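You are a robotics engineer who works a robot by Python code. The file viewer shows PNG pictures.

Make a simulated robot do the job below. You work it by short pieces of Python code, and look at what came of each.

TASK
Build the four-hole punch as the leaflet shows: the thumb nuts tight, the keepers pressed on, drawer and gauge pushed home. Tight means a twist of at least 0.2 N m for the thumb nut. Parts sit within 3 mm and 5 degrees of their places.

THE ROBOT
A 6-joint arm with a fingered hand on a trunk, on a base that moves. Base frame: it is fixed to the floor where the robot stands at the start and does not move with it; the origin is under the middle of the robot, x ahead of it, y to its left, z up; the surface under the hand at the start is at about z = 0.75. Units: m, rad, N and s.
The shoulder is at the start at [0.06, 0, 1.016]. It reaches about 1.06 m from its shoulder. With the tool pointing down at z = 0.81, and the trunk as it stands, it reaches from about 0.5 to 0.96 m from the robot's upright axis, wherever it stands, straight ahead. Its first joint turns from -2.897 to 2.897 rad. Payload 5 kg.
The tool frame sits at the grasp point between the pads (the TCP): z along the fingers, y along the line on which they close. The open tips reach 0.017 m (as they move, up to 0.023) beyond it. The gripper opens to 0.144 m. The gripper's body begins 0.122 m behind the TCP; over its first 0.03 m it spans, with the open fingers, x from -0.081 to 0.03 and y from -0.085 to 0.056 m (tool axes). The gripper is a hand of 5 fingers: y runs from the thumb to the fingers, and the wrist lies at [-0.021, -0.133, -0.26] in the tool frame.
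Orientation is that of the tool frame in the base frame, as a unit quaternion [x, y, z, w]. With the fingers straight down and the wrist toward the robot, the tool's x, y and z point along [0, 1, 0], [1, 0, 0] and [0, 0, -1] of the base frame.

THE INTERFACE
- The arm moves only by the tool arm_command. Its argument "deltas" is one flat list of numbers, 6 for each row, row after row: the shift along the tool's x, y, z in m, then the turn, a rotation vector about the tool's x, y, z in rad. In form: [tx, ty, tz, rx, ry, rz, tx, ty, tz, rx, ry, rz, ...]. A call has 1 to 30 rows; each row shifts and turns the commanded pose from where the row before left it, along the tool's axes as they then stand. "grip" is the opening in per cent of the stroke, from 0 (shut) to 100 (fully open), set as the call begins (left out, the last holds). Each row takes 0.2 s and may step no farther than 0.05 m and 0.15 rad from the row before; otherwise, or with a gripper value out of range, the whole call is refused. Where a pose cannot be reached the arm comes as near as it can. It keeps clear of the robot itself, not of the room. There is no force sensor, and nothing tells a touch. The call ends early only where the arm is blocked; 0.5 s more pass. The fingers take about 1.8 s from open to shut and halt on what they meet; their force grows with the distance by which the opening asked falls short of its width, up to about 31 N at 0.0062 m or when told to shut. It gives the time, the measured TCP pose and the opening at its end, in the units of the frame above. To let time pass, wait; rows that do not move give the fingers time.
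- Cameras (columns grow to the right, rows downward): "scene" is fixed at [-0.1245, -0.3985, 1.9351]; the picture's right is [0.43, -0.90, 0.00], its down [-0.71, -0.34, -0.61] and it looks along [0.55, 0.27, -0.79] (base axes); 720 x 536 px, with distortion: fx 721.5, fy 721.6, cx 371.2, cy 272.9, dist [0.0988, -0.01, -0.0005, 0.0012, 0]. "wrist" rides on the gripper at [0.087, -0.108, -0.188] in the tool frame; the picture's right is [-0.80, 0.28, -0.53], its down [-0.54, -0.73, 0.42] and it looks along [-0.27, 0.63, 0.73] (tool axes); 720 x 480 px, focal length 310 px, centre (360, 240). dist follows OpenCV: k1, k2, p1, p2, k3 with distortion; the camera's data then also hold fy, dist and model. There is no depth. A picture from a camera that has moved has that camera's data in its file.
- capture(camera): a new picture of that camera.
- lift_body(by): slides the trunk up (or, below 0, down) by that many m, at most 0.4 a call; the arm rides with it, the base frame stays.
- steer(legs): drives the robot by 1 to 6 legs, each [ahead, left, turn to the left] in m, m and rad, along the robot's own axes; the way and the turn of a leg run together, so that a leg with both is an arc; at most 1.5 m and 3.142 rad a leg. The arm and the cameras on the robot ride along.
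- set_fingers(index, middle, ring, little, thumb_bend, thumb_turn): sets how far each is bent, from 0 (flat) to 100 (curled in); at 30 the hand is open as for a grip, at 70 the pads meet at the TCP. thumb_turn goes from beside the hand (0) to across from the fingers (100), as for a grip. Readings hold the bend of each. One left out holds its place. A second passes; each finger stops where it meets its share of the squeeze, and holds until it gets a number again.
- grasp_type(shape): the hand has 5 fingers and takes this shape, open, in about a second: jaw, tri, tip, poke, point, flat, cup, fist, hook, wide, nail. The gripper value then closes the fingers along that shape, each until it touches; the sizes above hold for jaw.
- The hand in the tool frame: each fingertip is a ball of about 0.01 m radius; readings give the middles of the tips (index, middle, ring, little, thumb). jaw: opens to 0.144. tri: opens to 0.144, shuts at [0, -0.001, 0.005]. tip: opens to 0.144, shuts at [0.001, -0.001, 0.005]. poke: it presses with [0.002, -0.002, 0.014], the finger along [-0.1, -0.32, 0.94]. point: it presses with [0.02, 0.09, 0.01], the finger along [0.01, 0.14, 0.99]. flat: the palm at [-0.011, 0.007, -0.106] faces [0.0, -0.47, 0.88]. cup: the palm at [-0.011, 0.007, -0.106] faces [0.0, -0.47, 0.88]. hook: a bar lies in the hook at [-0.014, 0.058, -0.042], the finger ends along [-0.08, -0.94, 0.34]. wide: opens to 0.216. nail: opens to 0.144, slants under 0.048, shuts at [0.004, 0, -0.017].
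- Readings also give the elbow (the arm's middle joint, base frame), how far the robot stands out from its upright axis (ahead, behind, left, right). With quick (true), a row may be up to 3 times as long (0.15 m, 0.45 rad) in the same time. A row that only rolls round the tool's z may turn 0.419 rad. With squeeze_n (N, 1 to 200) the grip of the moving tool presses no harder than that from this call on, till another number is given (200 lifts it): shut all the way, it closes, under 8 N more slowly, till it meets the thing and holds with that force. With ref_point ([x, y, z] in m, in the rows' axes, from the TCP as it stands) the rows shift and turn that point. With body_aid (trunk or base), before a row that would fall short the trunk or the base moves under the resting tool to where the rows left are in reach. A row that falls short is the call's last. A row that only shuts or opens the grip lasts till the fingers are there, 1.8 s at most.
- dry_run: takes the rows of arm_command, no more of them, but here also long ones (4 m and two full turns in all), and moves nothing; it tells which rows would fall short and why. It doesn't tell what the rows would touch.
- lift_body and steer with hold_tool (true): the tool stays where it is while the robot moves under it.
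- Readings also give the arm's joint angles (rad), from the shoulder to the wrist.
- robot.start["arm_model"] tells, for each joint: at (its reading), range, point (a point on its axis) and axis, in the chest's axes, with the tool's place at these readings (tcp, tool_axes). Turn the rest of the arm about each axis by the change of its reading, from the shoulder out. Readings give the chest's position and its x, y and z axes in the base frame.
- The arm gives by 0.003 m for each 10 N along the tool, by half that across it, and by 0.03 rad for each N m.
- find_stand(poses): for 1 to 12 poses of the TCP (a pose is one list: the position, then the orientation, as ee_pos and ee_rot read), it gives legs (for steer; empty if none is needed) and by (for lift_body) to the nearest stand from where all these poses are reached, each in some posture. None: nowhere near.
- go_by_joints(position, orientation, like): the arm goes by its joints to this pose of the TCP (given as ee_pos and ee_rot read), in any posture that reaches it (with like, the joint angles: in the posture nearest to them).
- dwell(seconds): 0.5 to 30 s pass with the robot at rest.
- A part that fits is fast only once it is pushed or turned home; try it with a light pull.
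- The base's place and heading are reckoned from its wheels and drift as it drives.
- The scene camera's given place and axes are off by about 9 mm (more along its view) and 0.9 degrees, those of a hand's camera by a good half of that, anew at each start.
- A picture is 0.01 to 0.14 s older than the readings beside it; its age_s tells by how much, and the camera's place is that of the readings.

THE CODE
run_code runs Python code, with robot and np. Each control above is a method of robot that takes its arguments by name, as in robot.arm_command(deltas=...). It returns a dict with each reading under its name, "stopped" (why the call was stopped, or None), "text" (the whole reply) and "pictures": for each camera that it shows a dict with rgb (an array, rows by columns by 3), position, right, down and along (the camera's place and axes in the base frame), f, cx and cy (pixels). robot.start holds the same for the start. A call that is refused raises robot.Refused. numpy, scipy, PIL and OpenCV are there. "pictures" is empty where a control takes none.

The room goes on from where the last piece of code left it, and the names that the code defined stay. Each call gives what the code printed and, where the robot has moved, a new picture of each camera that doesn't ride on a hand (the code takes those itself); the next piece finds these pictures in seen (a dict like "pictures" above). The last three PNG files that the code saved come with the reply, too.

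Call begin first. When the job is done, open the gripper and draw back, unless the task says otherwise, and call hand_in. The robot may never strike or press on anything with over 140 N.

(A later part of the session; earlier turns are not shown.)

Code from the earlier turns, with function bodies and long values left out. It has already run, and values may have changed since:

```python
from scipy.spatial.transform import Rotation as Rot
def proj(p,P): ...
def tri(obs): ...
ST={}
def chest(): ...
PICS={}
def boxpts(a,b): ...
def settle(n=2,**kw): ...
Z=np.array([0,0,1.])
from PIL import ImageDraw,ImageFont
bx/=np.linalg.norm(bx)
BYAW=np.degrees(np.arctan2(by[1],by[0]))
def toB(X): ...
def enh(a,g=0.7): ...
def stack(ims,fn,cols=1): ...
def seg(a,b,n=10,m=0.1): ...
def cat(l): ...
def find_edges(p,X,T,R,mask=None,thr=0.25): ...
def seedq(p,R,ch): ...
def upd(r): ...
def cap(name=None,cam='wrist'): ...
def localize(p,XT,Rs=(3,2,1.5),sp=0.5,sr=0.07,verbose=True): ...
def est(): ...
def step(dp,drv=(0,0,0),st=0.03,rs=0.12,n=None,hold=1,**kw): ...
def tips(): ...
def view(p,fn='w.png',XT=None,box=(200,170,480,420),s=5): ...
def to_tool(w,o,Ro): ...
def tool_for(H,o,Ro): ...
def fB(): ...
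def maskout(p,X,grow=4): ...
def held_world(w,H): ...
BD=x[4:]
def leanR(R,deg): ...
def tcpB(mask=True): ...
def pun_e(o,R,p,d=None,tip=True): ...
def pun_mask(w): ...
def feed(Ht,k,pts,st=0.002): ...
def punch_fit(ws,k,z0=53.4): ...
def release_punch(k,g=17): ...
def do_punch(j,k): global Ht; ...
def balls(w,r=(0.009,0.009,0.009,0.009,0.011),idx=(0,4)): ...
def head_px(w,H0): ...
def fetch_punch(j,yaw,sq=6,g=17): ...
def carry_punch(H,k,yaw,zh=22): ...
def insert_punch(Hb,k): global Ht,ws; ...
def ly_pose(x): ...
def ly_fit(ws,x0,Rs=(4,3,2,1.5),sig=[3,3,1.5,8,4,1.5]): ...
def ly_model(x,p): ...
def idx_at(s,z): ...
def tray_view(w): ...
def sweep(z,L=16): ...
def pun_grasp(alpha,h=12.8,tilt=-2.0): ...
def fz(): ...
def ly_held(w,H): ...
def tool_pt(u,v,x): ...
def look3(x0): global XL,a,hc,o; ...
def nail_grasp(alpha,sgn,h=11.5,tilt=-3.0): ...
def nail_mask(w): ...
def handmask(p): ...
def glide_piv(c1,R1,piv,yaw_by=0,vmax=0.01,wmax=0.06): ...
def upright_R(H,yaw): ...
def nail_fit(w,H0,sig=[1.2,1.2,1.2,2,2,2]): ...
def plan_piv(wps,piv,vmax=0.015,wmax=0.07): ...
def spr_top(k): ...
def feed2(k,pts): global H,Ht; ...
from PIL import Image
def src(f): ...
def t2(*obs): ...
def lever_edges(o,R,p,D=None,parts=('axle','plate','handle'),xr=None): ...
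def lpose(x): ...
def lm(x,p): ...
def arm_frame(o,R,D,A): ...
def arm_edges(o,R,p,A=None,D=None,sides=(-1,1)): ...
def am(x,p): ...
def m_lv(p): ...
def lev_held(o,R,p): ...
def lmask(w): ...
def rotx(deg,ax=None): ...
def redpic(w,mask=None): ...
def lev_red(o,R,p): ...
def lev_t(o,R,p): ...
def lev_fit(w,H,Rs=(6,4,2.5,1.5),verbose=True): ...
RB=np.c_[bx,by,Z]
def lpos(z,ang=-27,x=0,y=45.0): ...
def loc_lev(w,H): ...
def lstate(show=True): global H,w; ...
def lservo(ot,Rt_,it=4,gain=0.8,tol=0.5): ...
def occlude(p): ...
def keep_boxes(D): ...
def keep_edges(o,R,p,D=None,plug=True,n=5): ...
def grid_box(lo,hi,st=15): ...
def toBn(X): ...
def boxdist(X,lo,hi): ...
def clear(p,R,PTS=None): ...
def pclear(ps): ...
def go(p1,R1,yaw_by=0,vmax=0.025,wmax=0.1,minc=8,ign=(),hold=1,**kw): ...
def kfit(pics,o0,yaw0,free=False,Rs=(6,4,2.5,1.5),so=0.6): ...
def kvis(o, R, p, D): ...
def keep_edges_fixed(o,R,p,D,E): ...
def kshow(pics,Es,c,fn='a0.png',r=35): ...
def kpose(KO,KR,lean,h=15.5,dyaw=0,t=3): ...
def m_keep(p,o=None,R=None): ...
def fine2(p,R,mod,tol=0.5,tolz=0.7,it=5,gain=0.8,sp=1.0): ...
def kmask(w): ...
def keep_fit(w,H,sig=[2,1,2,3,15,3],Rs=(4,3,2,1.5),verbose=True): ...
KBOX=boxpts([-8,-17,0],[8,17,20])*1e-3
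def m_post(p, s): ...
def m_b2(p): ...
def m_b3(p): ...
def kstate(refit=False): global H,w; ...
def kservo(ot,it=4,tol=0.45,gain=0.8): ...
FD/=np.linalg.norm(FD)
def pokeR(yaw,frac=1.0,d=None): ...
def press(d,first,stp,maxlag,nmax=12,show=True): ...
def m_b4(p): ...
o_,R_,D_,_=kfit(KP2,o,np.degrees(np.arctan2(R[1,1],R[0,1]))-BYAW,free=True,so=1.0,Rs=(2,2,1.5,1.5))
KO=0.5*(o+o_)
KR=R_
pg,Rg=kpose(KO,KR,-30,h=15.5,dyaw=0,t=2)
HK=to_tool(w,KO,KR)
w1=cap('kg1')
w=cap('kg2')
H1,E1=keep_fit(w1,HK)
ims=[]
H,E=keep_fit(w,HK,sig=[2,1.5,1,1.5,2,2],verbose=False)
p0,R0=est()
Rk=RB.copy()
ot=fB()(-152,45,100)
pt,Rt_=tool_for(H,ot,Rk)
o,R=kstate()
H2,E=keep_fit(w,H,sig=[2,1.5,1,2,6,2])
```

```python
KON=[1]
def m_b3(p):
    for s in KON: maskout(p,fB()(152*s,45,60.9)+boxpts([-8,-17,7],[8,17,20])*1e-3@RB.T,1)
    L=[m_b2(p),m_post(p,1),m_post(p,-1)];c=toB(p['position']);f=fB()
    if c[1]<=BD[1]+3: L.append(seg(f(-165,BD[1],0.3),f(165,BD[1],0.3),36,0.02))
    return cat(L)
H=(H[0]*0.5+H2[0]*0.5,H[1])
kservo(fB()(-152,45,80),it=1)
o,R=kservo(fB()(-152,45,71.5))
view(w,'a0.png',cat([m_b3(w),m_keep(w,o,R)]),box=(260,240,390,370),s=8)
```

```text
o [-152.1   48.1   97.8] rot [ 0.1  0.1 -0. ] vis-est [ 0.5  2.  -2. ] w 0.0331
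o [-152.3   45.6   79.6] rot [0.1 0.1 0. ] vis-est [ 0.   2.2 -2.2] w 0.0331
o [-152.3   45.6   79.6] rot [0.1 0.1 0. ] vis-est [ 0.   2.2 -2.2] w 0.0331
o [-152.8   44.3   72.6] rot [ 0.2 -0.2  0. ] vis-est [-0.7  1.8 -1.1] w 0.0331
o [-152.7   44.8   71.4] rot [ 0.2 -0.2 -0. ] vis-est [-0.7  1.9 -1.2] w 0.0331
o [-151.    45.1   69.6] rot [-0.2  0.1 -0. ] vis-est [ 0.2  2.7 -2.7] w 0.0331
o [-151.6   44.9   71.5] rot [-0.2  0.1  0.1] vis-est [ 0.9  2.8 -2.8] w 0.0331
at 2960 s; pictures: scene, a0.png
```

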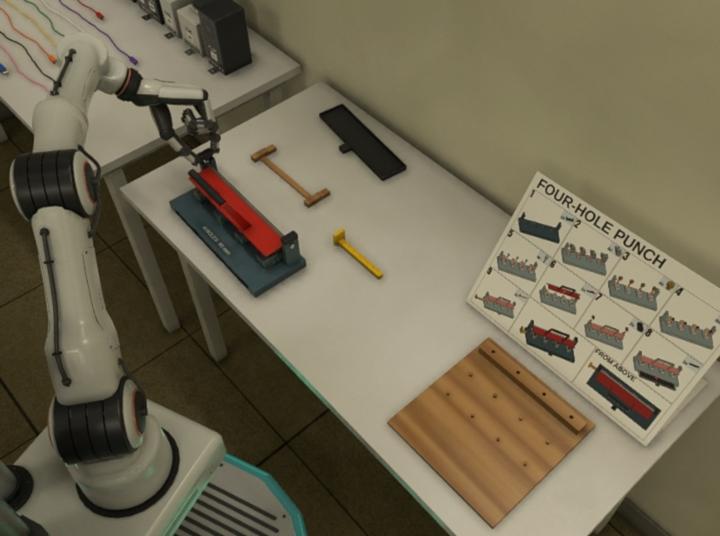

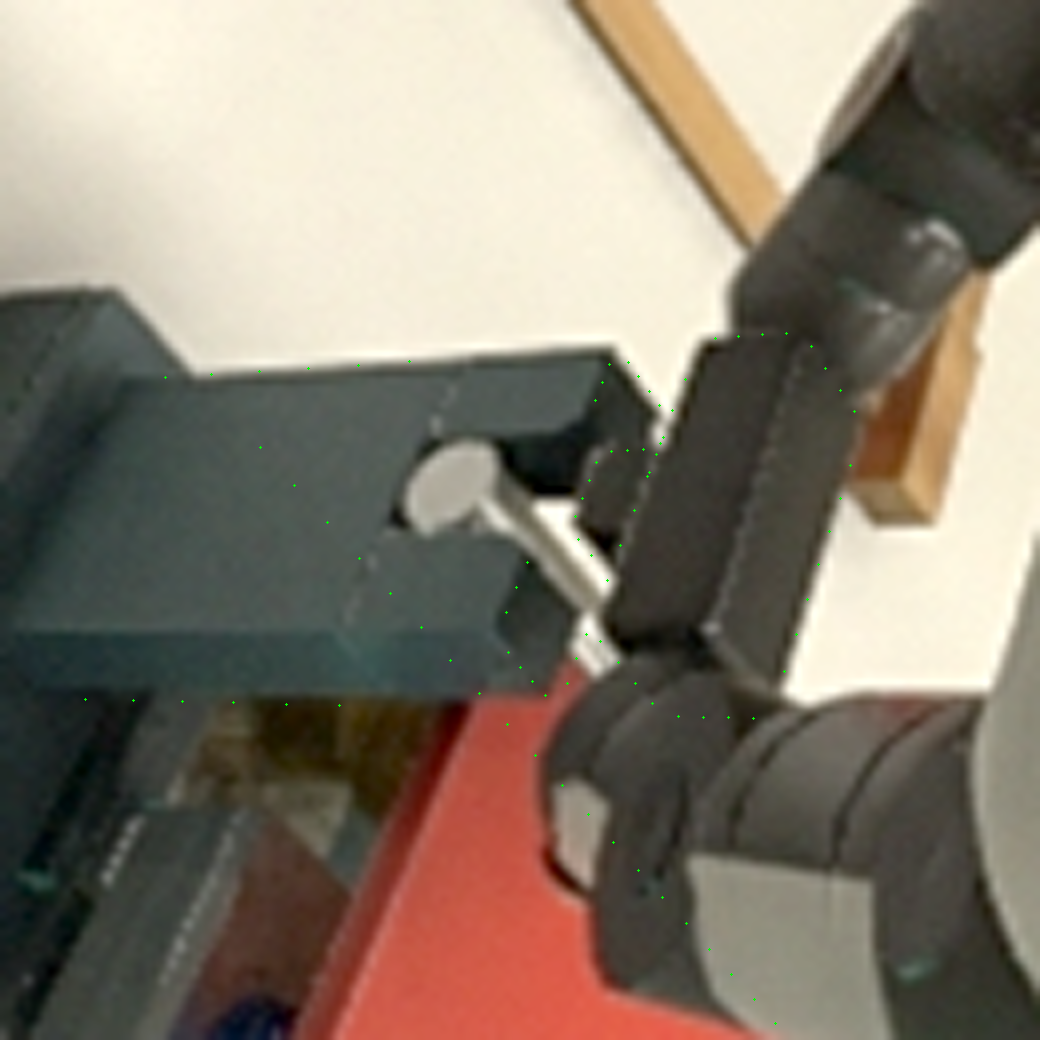

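```python
w=cap('cur');m0=w['mask'].copy();o,R=held_world(w,H);maskout(w,o+KBOX@R.T);X,T=m_b3(w)
x=localize(w,(X,T),Rs=(4,2.5,1.5),sp=1.2,sr=0.1)
e,n,wt=find_edges(w,X,T,2);uv=proj(w,X);d=((e-uv)*n).sum(1)
im=Image.fromarray(enh(w['rgb'][250:480,100:480])).resize((380*4,230*4),Image.BICUBIC);dr=ImageDraw.Draw(im)
for a,b,k,dd in zip(uv,e,wt,d):
    if k>0:
        A=(a-[100,250]+0.5)*4;B_=(b-[100,250]+0.5)*4;dr.ellipse([A[0]-1.5,A[1]-1.5,A[0]+1.5,A[1]+1.5],fill=(0,255,0));dr.ellipse([B_[0]-1.5,B_[1]-1.5,B_[0]+1.5,B_[1]+1.5],fill=(255,0,255))
im.save('a0.png');print(toB(w['position']))
```

```text
[ 2.21 -1.95 -2.78 -0.01 -0.06 -0.01] sd [0.16 0.27 0.45 0.08 0.09 0.08] n 34 med 0.09
[-314.1673  -73.4614  210.5598]
at 2960 s; pictures: a0.png
```

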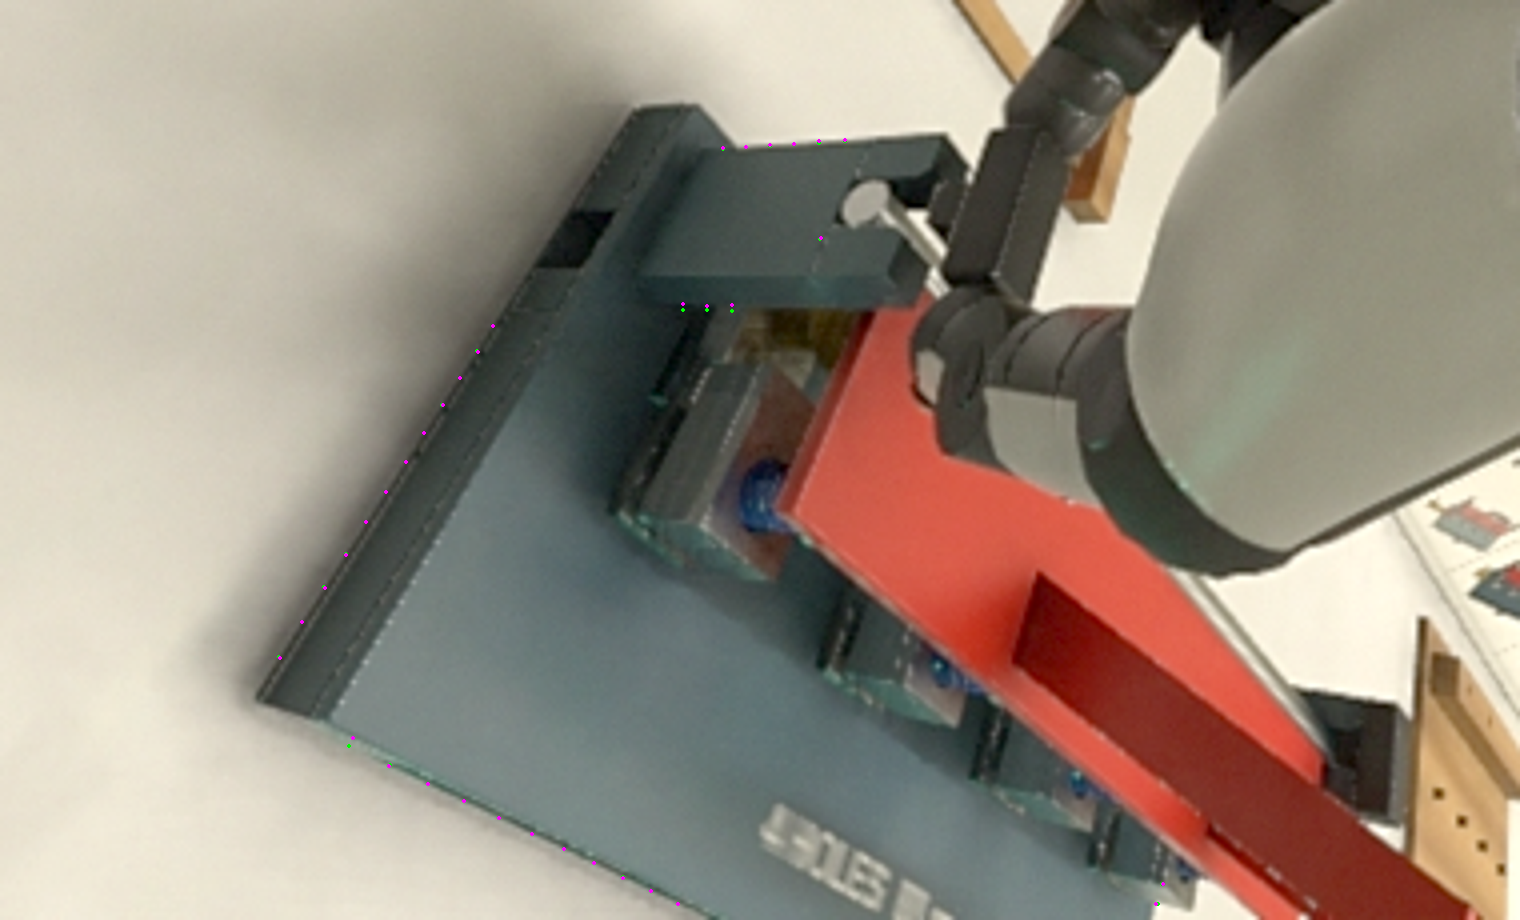

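```python
def m_b3(p):
    for s in KON: maskout(p,fB()(152*s,45,60.9)+boxpts([-8,-17,7],[8,17,20])*1e-3@RB.T,1)
    L=[m_b2(p),m_post(p,1),m_post(p,-1)];c=toB(p['position']);f=fB()
    if c[1]<=BD[1]-3: L.append(seg(f(-165,BD[1],BD[11]),f(165,BD[1],BD[11]),36,0.02))
    for s in(-1,1):
        if s*c[0]>170: L.append(seg(f(s*BD[0],45,BD[11]),f(s*BD[0],70,BD[11]),4));L.append(seg(f(s*BD[0],70,BD[11]),f(s*BD[0],70,0),4,0.2))
    return cat(L)
def kstate(refit=False):
    global w,H
    w=cap('cur');m0=w['mask'];o,R=held_world(w,H);maskout(w,o+boxpts([-7.5,-16.5,8],[7.5,16.5,20])*1e-3@R.T,2);maskout(w,o+boxpts([-6,-5,0],[6,5,8])*1e-3@R.T,1)
    x=localize(w,m_b3(w),Rs=(4,2.5,1.5),sp=1.2,sr=0.1,verbose=False);w['mask']=m0
    o,R=held_world(w,H);print('o',np.round(toB(o),1),'rot',np.round(np.degrees(Rot.from_matrix(R@Rk.T).as_rotvec())@RB,1),'vis-est',np.round(x[:3]@RB,1),'w',ST['gripper_width']);return o,R
o,R=kservo(fB()(-152,45,71.5),it=3)
view(w,'a0.png',cat([m_b3(w),m_keep(w,o,R)]),box=(260,240,390,370),s=8)
```

```text
o [-153.    43.5   73.7] rot [-0.2  0.1  0.1] vis-est [-0.4  1.3 -0.6] w 0.0331
o [-151.8   45.6   72.1] rot [ 0.2 -0.3  0. ] vis-est [-0.6  1.2 -1.2] w 0.0331
o [-152.9   44.8   70.6] rot [ 0.1  0.4 -0. ] vis-est [-0.7  1.2 -0.2] w 0.0331
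o [-151.9   44.6   72.1] rot [-0.2 -0.   0.1] vis-est [-0.6  1.5 -0.8] w 0.0331
at 2961 s; pictures: scene, a0.png
```

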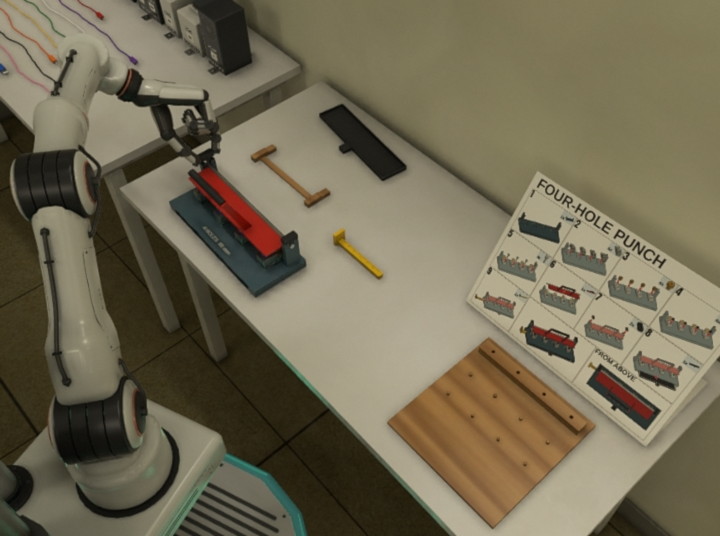

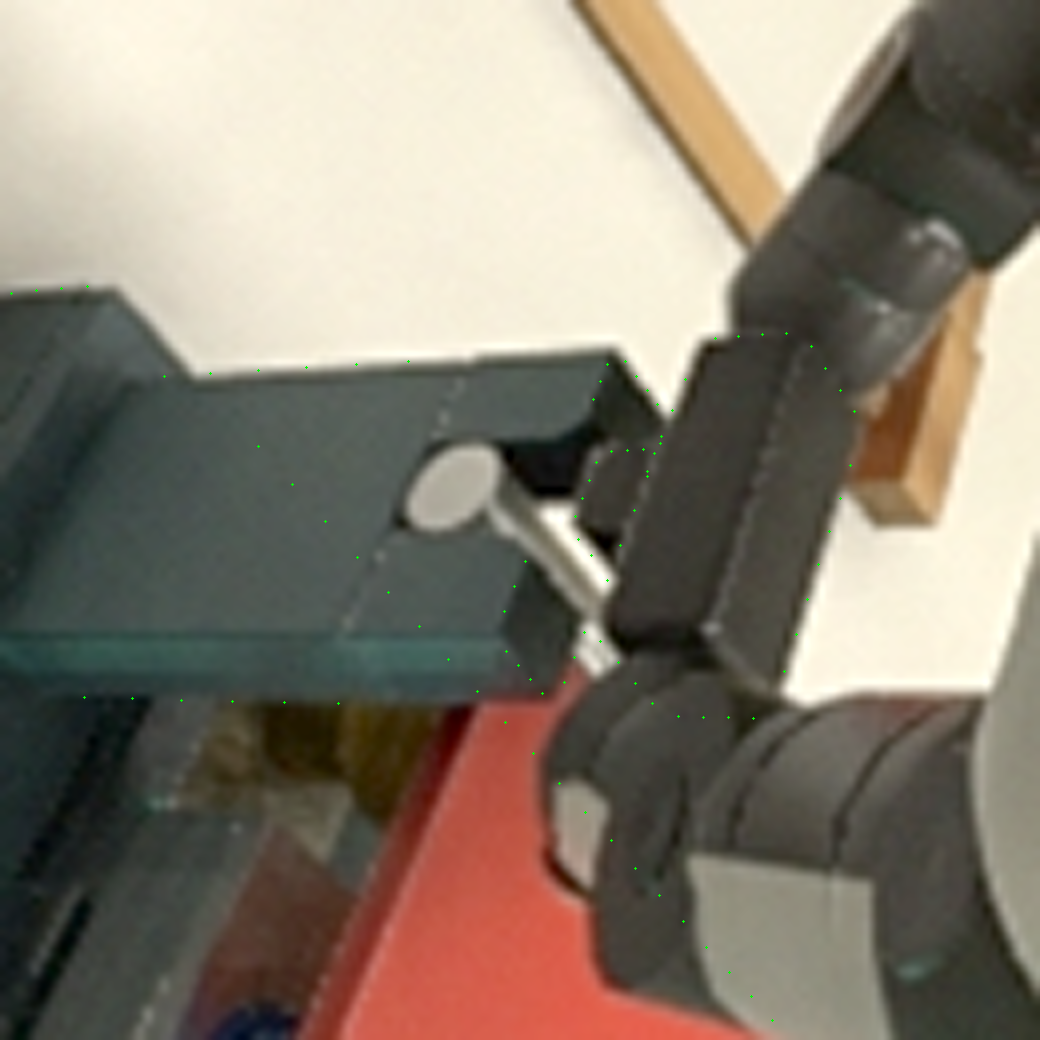

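```python
z0=toB(o)[2];cmd=0;ims=[]
for k in range(4):
    dxy=(fB()(-152,45,0)-o)*[1,1,0]*0.5
    step(dxy+[0,0,-0.0027],st=0.0015,hold=2);cmd+=2.7
    o,R=kstate();Hn,E=keep_fit(w,H,sig=[2,1.5,2,2,6,2],verbose=False)
    print(' cmd',cmd,'lag %.1f'%(toB(o)[2]-(z0-cmd)),'slip',np.round((Hn[0]-H[0])*1e3,1),np.round(np.degrees(Rot.from_matrix(Hn[1]@H[1].T).as_rotvec()),1))
    view(w,'x.png',E,box=(290,250,400,360),s=5);ims.append(np.array(Image.open('x.png').convert('RGB')))
    if toB(o)[2]-(z0-cmd)>1.8: break
stack(ims,'a0.png',2)
```

```text
o [-151.6   45.7   68.3] rot [-0.3 -0.3 -0. ] vis-est [-1.   1.3 -0.1] w 0.0331
 cmd 2.7 lag -1.1 slip [ 2.3 -1.7 -4.4] [ 1.   1.5 -0.2]
o [-152.5   44.4   66. ] rot [-0.3 -0.2 -0. ] vis-est [-1.   1.3 -0.3] w 0.0331
 cmd 5.4 lag -0.7 slip [ 2.9 -2.6 -5.5] [ 0.4  2.  -0.4]
o [-153.    45.7   64. ] rot [-0.3 -0.1 -0. ] vis-est [-0.7  1.4 -0.3] w 0.0329
 cmd 8.100000000000001 lag 0.0 slip [ 1.5 -1.5 -3.6] [-1.4 -1.9 -1.7]
o [-152.4   45.2   62.2] rot [-0.3 -0.1 -0. ] vis-est [-1.   0.8 -0.8] w 0.0298
 cmd 10.8 lag 0.9 slip [ 1.2 -0.2 -3. ] [-1.8  0.9  1.1]
at 2966 s; pictures: scene, x.png, a0.png
```

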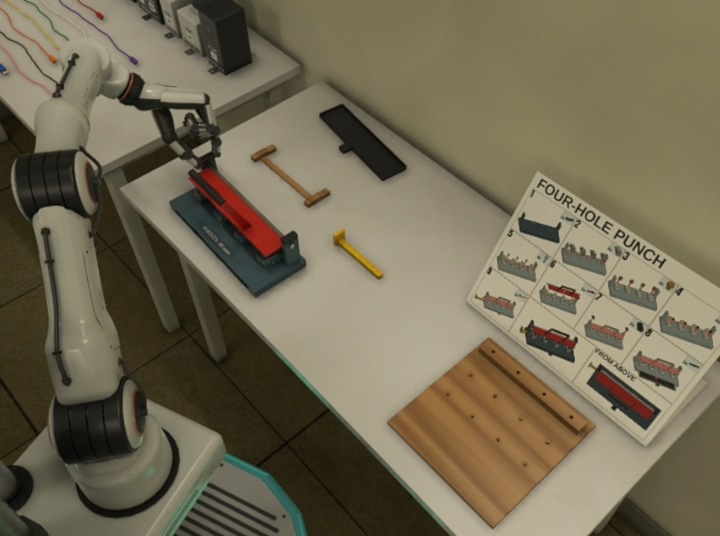

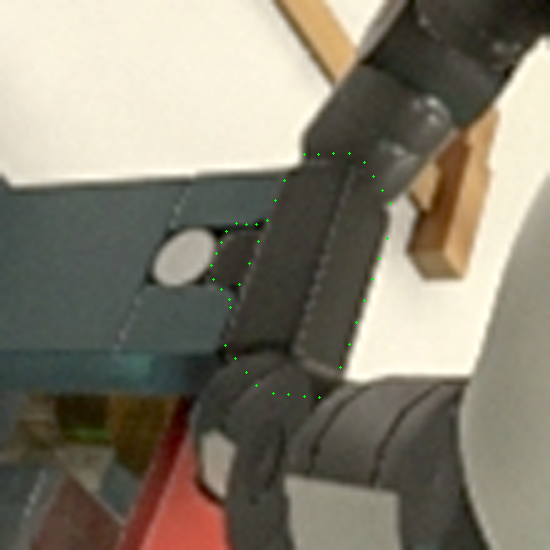

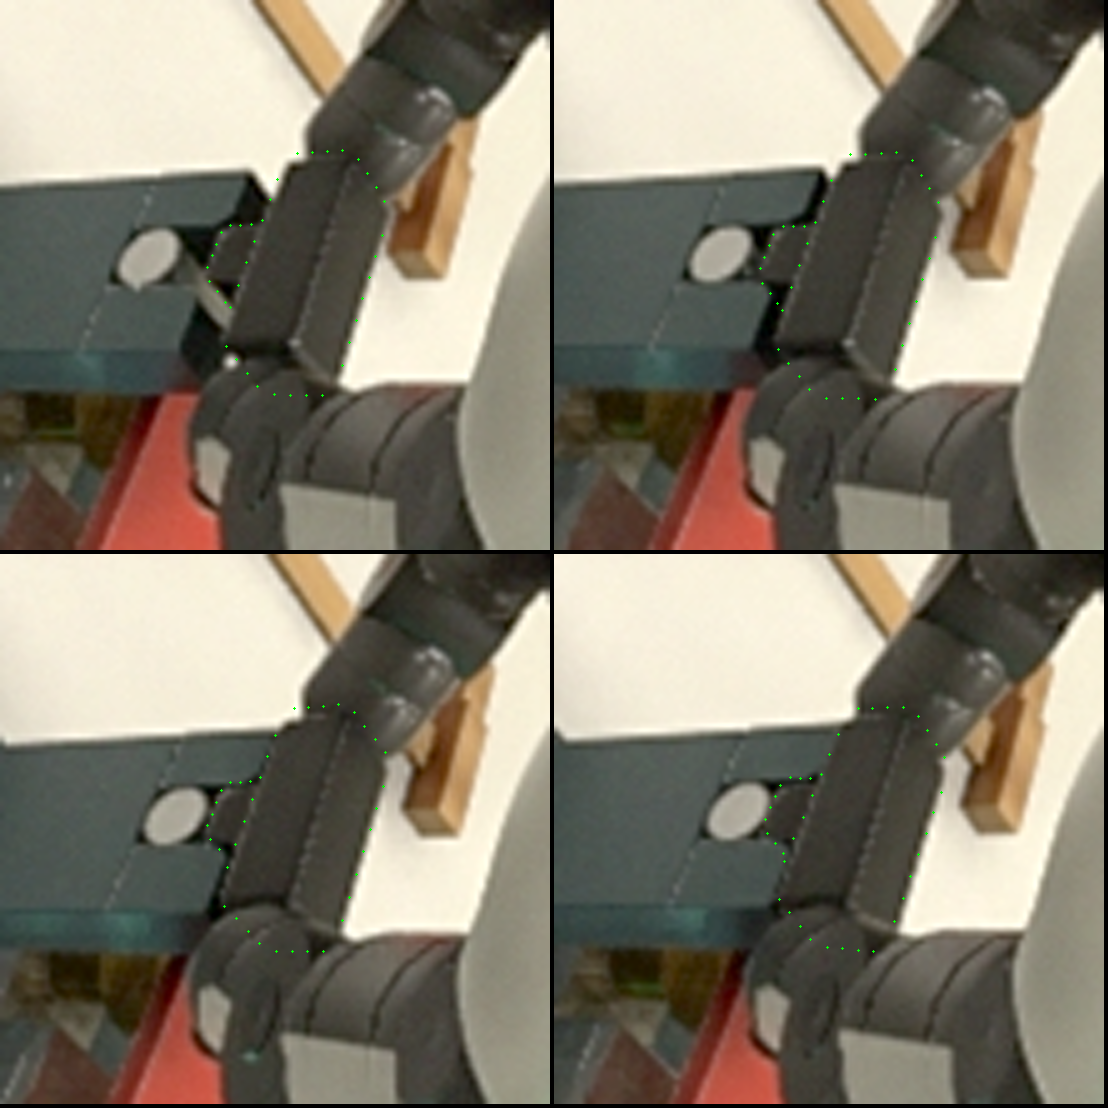

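```python
step([0,0,0.0006],hold=1)
settle(3,grip=27);settle(2,grip=34)
w=cap('kl0')
step(np.array([0,0,0.035])-bx*0.01,st=0.008)
upd(robot.grasp_type(shape='poke'));settle(4);print((np.array(ST['fingertips'])*1e3).round(1)[0])
BC=np.array([0.0035,-0.0007,0.0044]);KS2=(fB()(-152,45,60.9),RB.copy());KON=[1,-1]
Rp=pokeR(BYAW-35,0.8);ctop=fB()(-152,45,80.3)
go(ctop+[0,0,0.0095+0.012]-Rp@BC,Rp,minc=15)
w=cap('cur');x=localize(w,m_b3(w),Rs=(4,2.5,1.5),sp=1.2,sr=0.1)
view(w,'a0.png',cat([m_b3(w),m_keep(w,*KS2),balls(w,idx=(0,))]),box=(260,200,440,400),s=5)
print(np.round(toB(w['Pt']+w['Rt']@BC),1),(np.array(ST['fingertips'])*1e3).round(1)[0])
```

```text
[ 3.7 -0.3  3.1]
go n 14 e 0.0000 dq 0.12 q5 1.67 {'wall': 399, 'leaf': 594, 'stand': 588, 'handle': 11, 'table': 105}
Traceback (most recent call last):
  File "code253", line 8, in <module>
    go(ctop+[0,0,0.0095+0.012]-Rp@BC,Rp,minc=15)
    ~~^^^^^^^^^^^^^^^^^^^^^^^^^^^^^^^^^^^^^^^^^^
  File "code228", line 20, in go
    assert e<1e-3 and dq<0.4 and all(v>=minc for k,v in c.items() if k not in ign)
           ^^^^^^^^^^^^^^^^^^^^^^^^^^^^^^^^^^^^^^^^^^^^^^^^^^^^^^^^^^^^^^^^^^^^^^^
AssertionError
at 2973 s; pictures: scene
```

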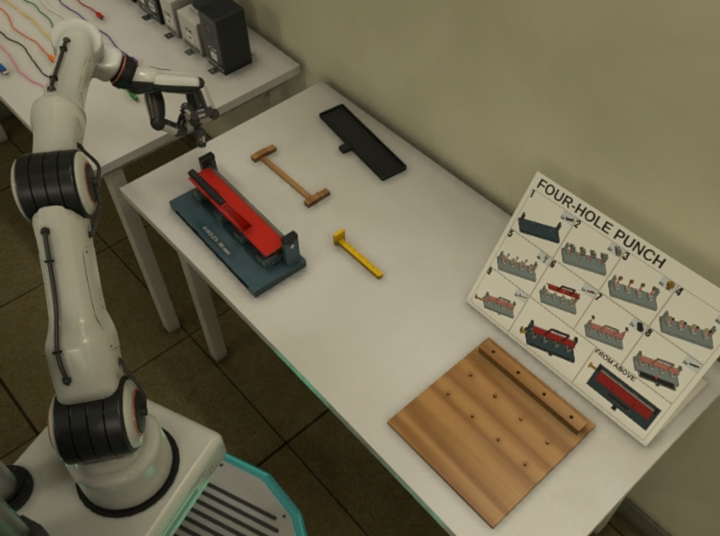

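```python
for yw in(0,-20,-35,-60):
    for ln in(0,-10,-16):
        Rp=leanR(pokeR(BYAW+yw,0.8),ln);pp=ctop+[0,0,0.0095]-Rp@BC;print(yw,ln,round(clear(pp,Rp)['handle']),np.round(Rp@FD@RB,2),round(seedq(pp,Rp,chest())[1],4))
Rp=leanR(pokeR(BYAW-10,0.8),-12)
go(ctop+[0,0,0.0095+0.012]-Rp@BC,Rp,minc=15)
w=cap('cur');x=localize(w,m_b3(w),Rs=(4,2.5,1.5),sp=1.2,sr=0.1)
view(w,'a0.png',cat([m_b3(w),m_keep(w,*KS2),balls(w,idx=(0,))]),box=(260,200,440,400),s=5)
print(np.round(toB(w['Pt']+w['Rt']@BC),1),(np.array(ST['fingertips'])*1e3).round(1)[0])
```

```text
0 0 0 [ 0.02 -0.07 -1.  ] 0.0
0 -10 13 [ 0.18 -0.07 -0.98] 0.0
0 -16 24 [ 0.28 -0.08 -0.96] 0.0
-20 0 10 [-0.   -0.07 -1.  ] 0.0
-20 -10 23 [ 0.15 -0.13 -0.98] 0.0
-20 -16 28 [ 0.24 -0.17 -0.96] 0.0
-35 0 10 [-0.02 -0.07 -1.  ] 0.0
-35 -10 19 [ 0.11 -0.16 -0.98] 0.0
-35 -16 24 [ 0.18 -0.23 -0.96] 0.0
-60 0 17 [-0.05 -0.05 -1.  ] 0.0
-60 -10 24 [ 0.03 -0.2  -0.98] 0.0
-60 -16 28 [ 0.07 -0.28 -0.96] 0.0186
go n 8 e 0.0000 dq 0.15 q5 1.41 {'wall': 399, 'leaf': 594, 'stand': 588, 'handle': 24, 'table': 105}
[ 1.17  0.1  -0.26  0.04 -0.04 -0.  ] sd [0.3  0.32 0.63 0.09 0.09 0.09] n 31 med 0.10
[-154.5   45.8  101.6] [ 3.7 -0.3  3.1]
at 2975 s; pictures: scene, a0.png
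```

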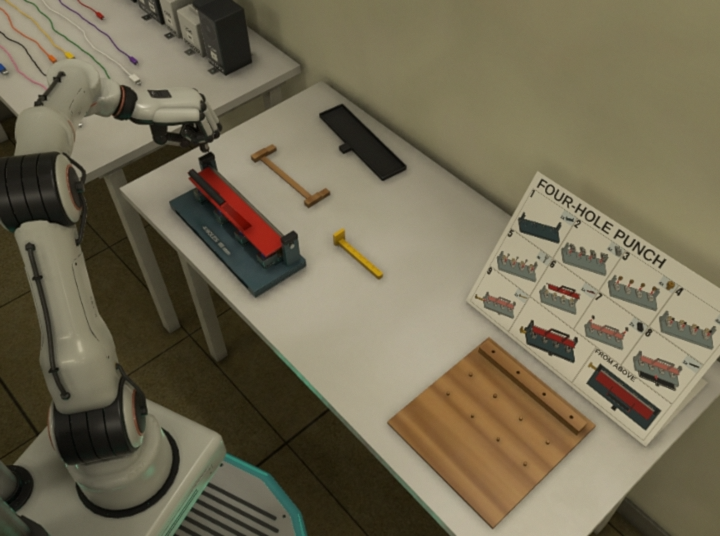

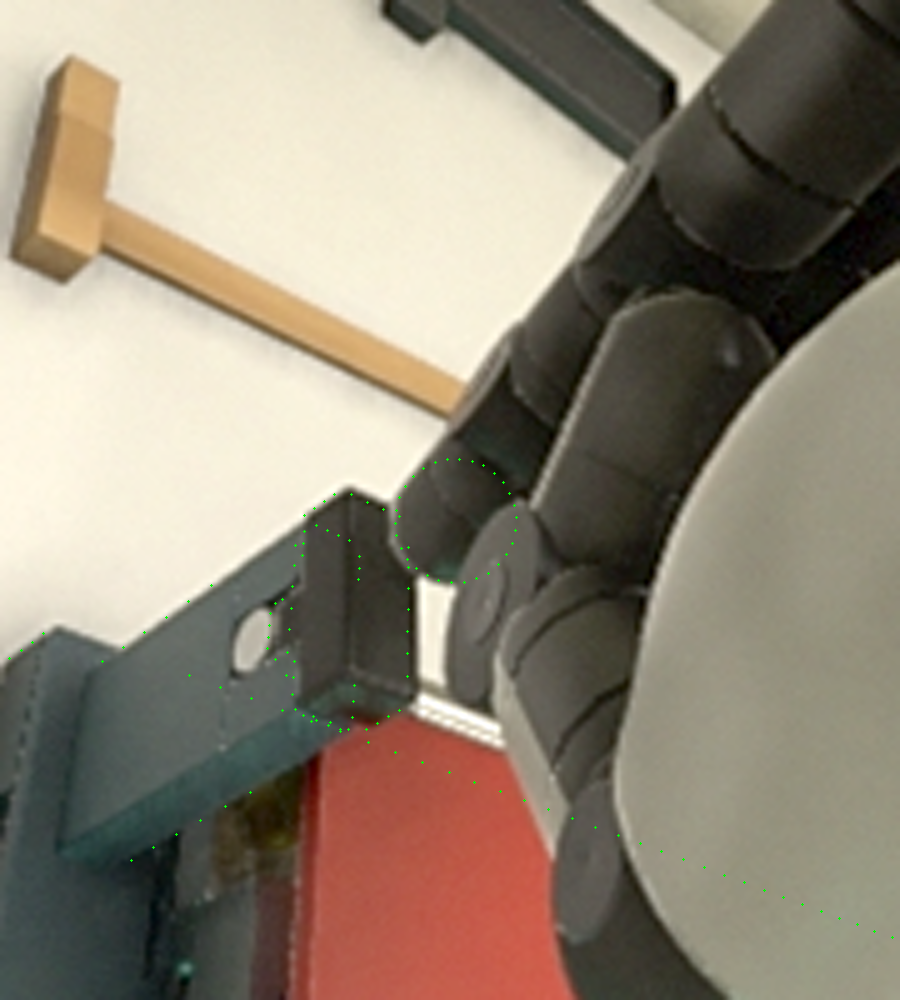

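```python
step((fB()(-152,45,96)-(w['Pt']+w['Rt']@BC)),st=0.004)
w=cap('cur');x=localize(w,m_b3(w),Rs=(4,2.5,1.5),sp=1.2,sr=0.1);b=w['Pt']+w['Rt']@BC;print(np.round(toB(b),1))
if np.linalg.norm((b-fB()(-152,45,0))[:2])>0.001: step((fB()(-152,45,0)-b)*[0.7,0.7,0])
cmd=press(-Z,6,2.5,10.0)
w=cap('kp2');view(w,'a0.png',None,box=(260,200,440,400),s=5)
step([0,0,cmd*1e-3+0.015],st=0.004)
print(tcpB())
```

```text
[ 1.37  0.79 -0.37  0.04 -0.03  0.02] sd [0.3  0.32 0.62 0.09 0.09 0.09] n 31 med 0.10
[-151.3   46.    95.7]
cmd 6.0 moved 5.3 lag 0.7 lat [-0.2 -0.2  0. ] tip [ 3.9 -0.7  4.1] None
cmd 8.5 moved 4.9 lag 3.6 lat [-1.2 -0.8  0. ] tip [ 3.4 -0.3  3.6] None
cmd 11.0 moved 5.3 lag 5.7 lat [-1. -1.  0.] tip [3.3 1.7 3.9] None
cmd 13.5 moved 5.6 lag 7.9 lat [-1.4 -1.9  0. ] tip [3.3 1.7 3.9] None
cmd 16.0 moved 6.2 lag 9.8 lat [-1.7 -2.1  0. ] tip [3.2 0.  4.1] None
cmd 18.5 moved 5.5 lag 13.0 lat [-1.3 -2.9  0. ] tip [3.6 2.5 3.9] None
[-148.2523   42.2872  114.7263]
at 2984 s; pictures: scene, a0.png
```

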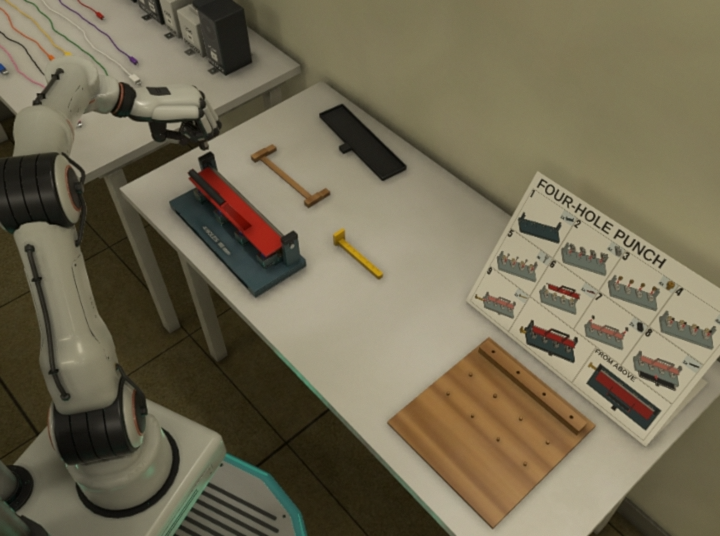

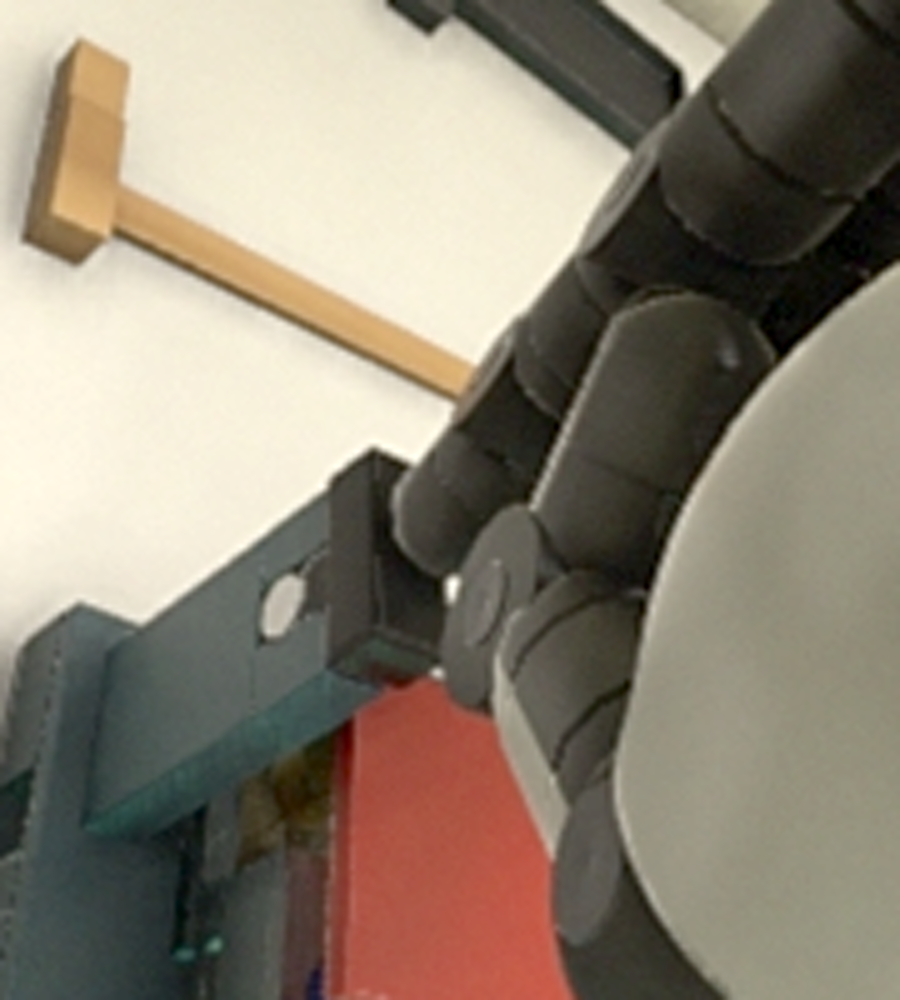

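```python
step([0,0,0.015])
upd(robot.grasp_type(shape='tip'));settle(4,grip=34)
pg,Rg=kpose(KS2[0],KS2[1],-25,h=15,dyaw=0,t=2)
go(pg+[0,0,0.025],Rg,minc=15)
w=fine2(pg+[0,0,0.008],Rg,m_b3,it=1)
step([0,0,-0.007],st=0.004)
w=fine2(pg,Rg,m_b3,it=2,tol=0.7,tolz=1.0)
w0=w
settle(2,grip=27,squeeze_n=3);settle(7,grip=0,squeeze_n=3);print(ST['gripper_width'],tips())
p0=est()[0];ims=[]
for k in range(3):
    step([0,0,0.0015],hold=2);print(np.round((est()[0]-p0)@RB*1e3,1),ST['gripper_width'],tips())
    w=cap('cur');localize(w,m_b3(w),verbose=False,sp=1.2)
    view(w,'x.png',m_keep(w,*KS2),box=(290,250,400,360),s=5);ims.append(np.array(Image.open('x.png').convert('RGB')))
view(w0,'x.png',m_keep(w0,*KS2),box=(290,250,400,360),s=5);ims.insert(0,np.array(Image.open('x.png').convert('RGB')))
stack(ims,'a0.png',2)
settle(3,grip=27,squeeze_n=5);settle(2,grip=34)
```

```text
go n 7 e 0.0000 dq 0.13 q5 1.45 {'wall': 399, 'leaf': 598, 'stand': 593, 'handle': 26, 'table': 109}
fine2 1 err B [-0.33  0.81  3.55] [ 0.01  0.08 -0.22] vis-est [2.  0.2 0.1]
fine2 2 err B [-0.43 -0.36 -0.1 ] [-0.11  0.17 -0.15] vis-est [ 1.8  1.2 -0.5]
0.0314 [[-0.5, 26.1, 5.6], [-11.9, -4.6, -74.7], [0.1, -27.2, 3.4]]
[-0.5 -0.6  0.3] 0.0314 [[-0.5, 26.1, 5.6], [-11.9, -4.6, -74.7], [0.1, -27.2, 3.4]]
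[-1.  -0.5  2.6] 0.0313 [[-0.5, 26.1, 5.6], [-11.9, -4.6, -74.7], [0.1, -27.2, 3.4]]
[-0.3 -1.1  3.6] 0.0313 [[-0.5, 26.1, 5.6], [-11.9, -4.6, -74.7], [0.1, -27.2, 3.4]]
at 3001 s; pictures: scene, x.png, a0.png
```

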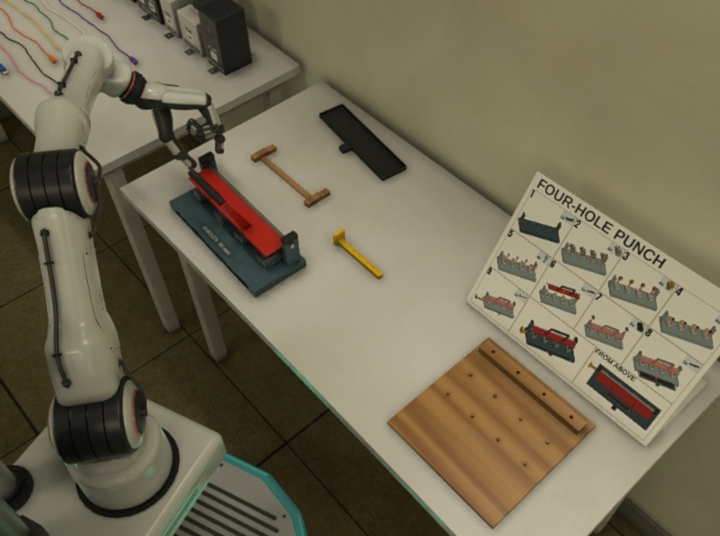

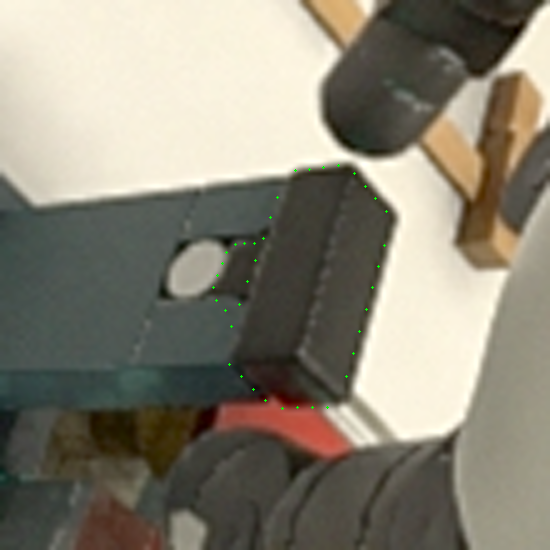

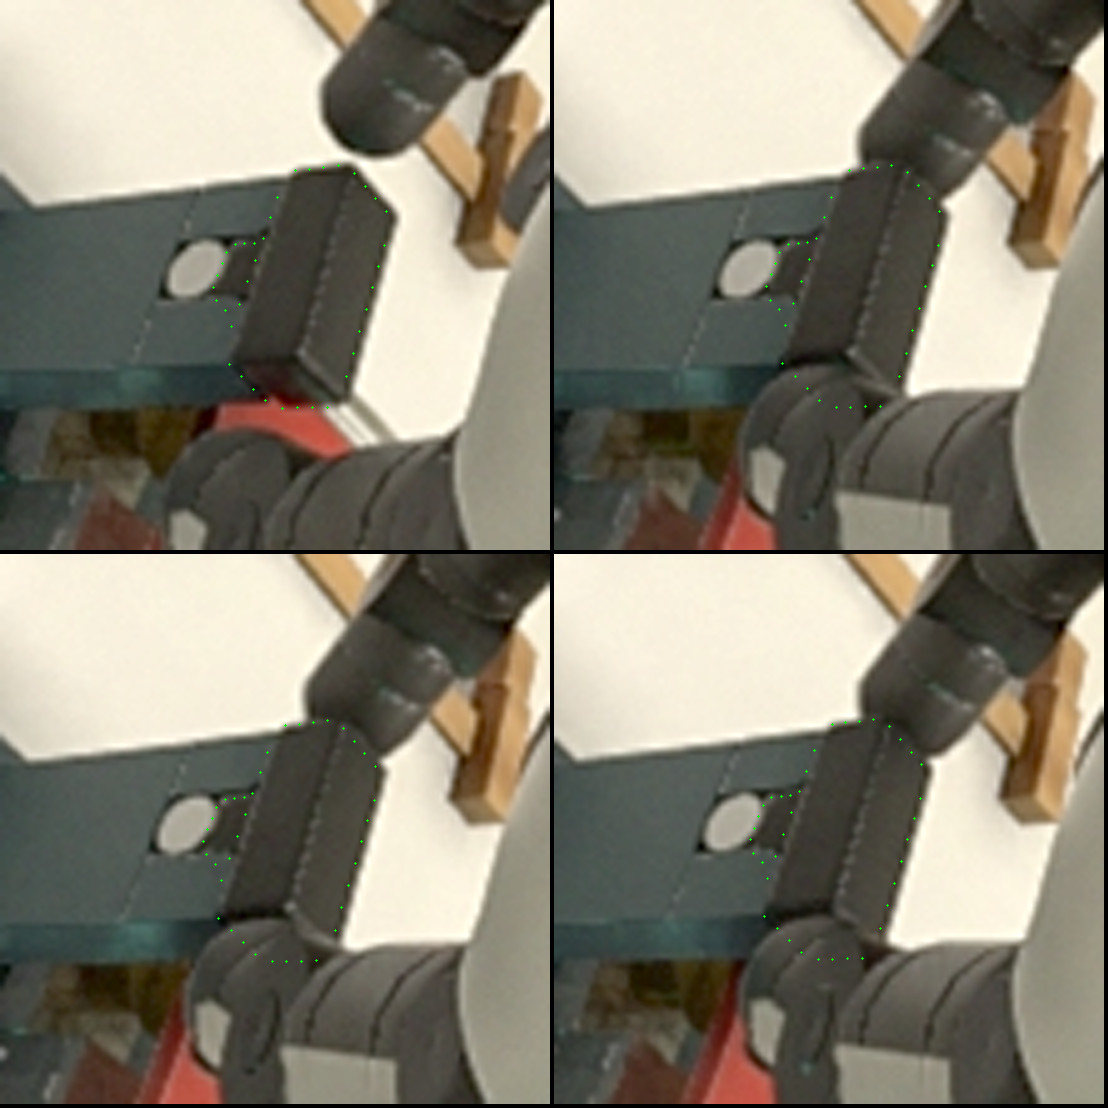

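```python
step(np.array([0,0,0.05])-bx*0.015,st=0.01)
def t2(*obs):
    X,e=tri([(PICS[n],(u-0.5)/2,(v-0.5)/2) for n,u,v in obs]);return np.round(toB(X),1),np.round(np.abs(e).max(),1)
print('FL top',t2(('lv1',279,85),('lv2',477,224),('lv3',170,347),('k0',433,100),('k12',313,62)))
print('BL top',t2(('lv1',359,58),('lv2',531,188),('lv3',171,239),('k0',499,99),('k12',429,108)))
print('FR top',t2(('lv1',628,371),('lv3',657,381),('k0',619,351),('k10',287,695),('k12',444,414)))
print('BR top',t2(('lv1',669,323),('lv3',637,308),('k0',672,334),('k10',354,501),('k12',574,415)))
ims=[]
for n,b in(('k12',(130,20,310,230)),('k10',(0,190,200,370))):
    view(PICS[n],'x.png',None,box=b,s=5);ims.append(np.array(Image.open('x.png').convert('RGB').resize((900,1000))))
stack(ims,'a0.png',2)
view(PICS['side4'],'a1.png',None,box=(0,0,720,480),s=2)
view(PICS['front4'],'a2.png',None,box=(0,0,720,480),s=2)
```

```text
FL top (array([-202. ,  388.1,  -10.8]), np.float64(1.6))
BL top (array([-194.8,  456.3,  -10.3]), np.float64(0.5))
FR top (array([ 73.7, 358.8, -11.1]), np.float64(2.6))
BR top (array([ 81.6, 426.5, -10.2]), np.float64(1.5))
at 3002 s; pictures: scene, a0.png, a1.png, a2.png
```

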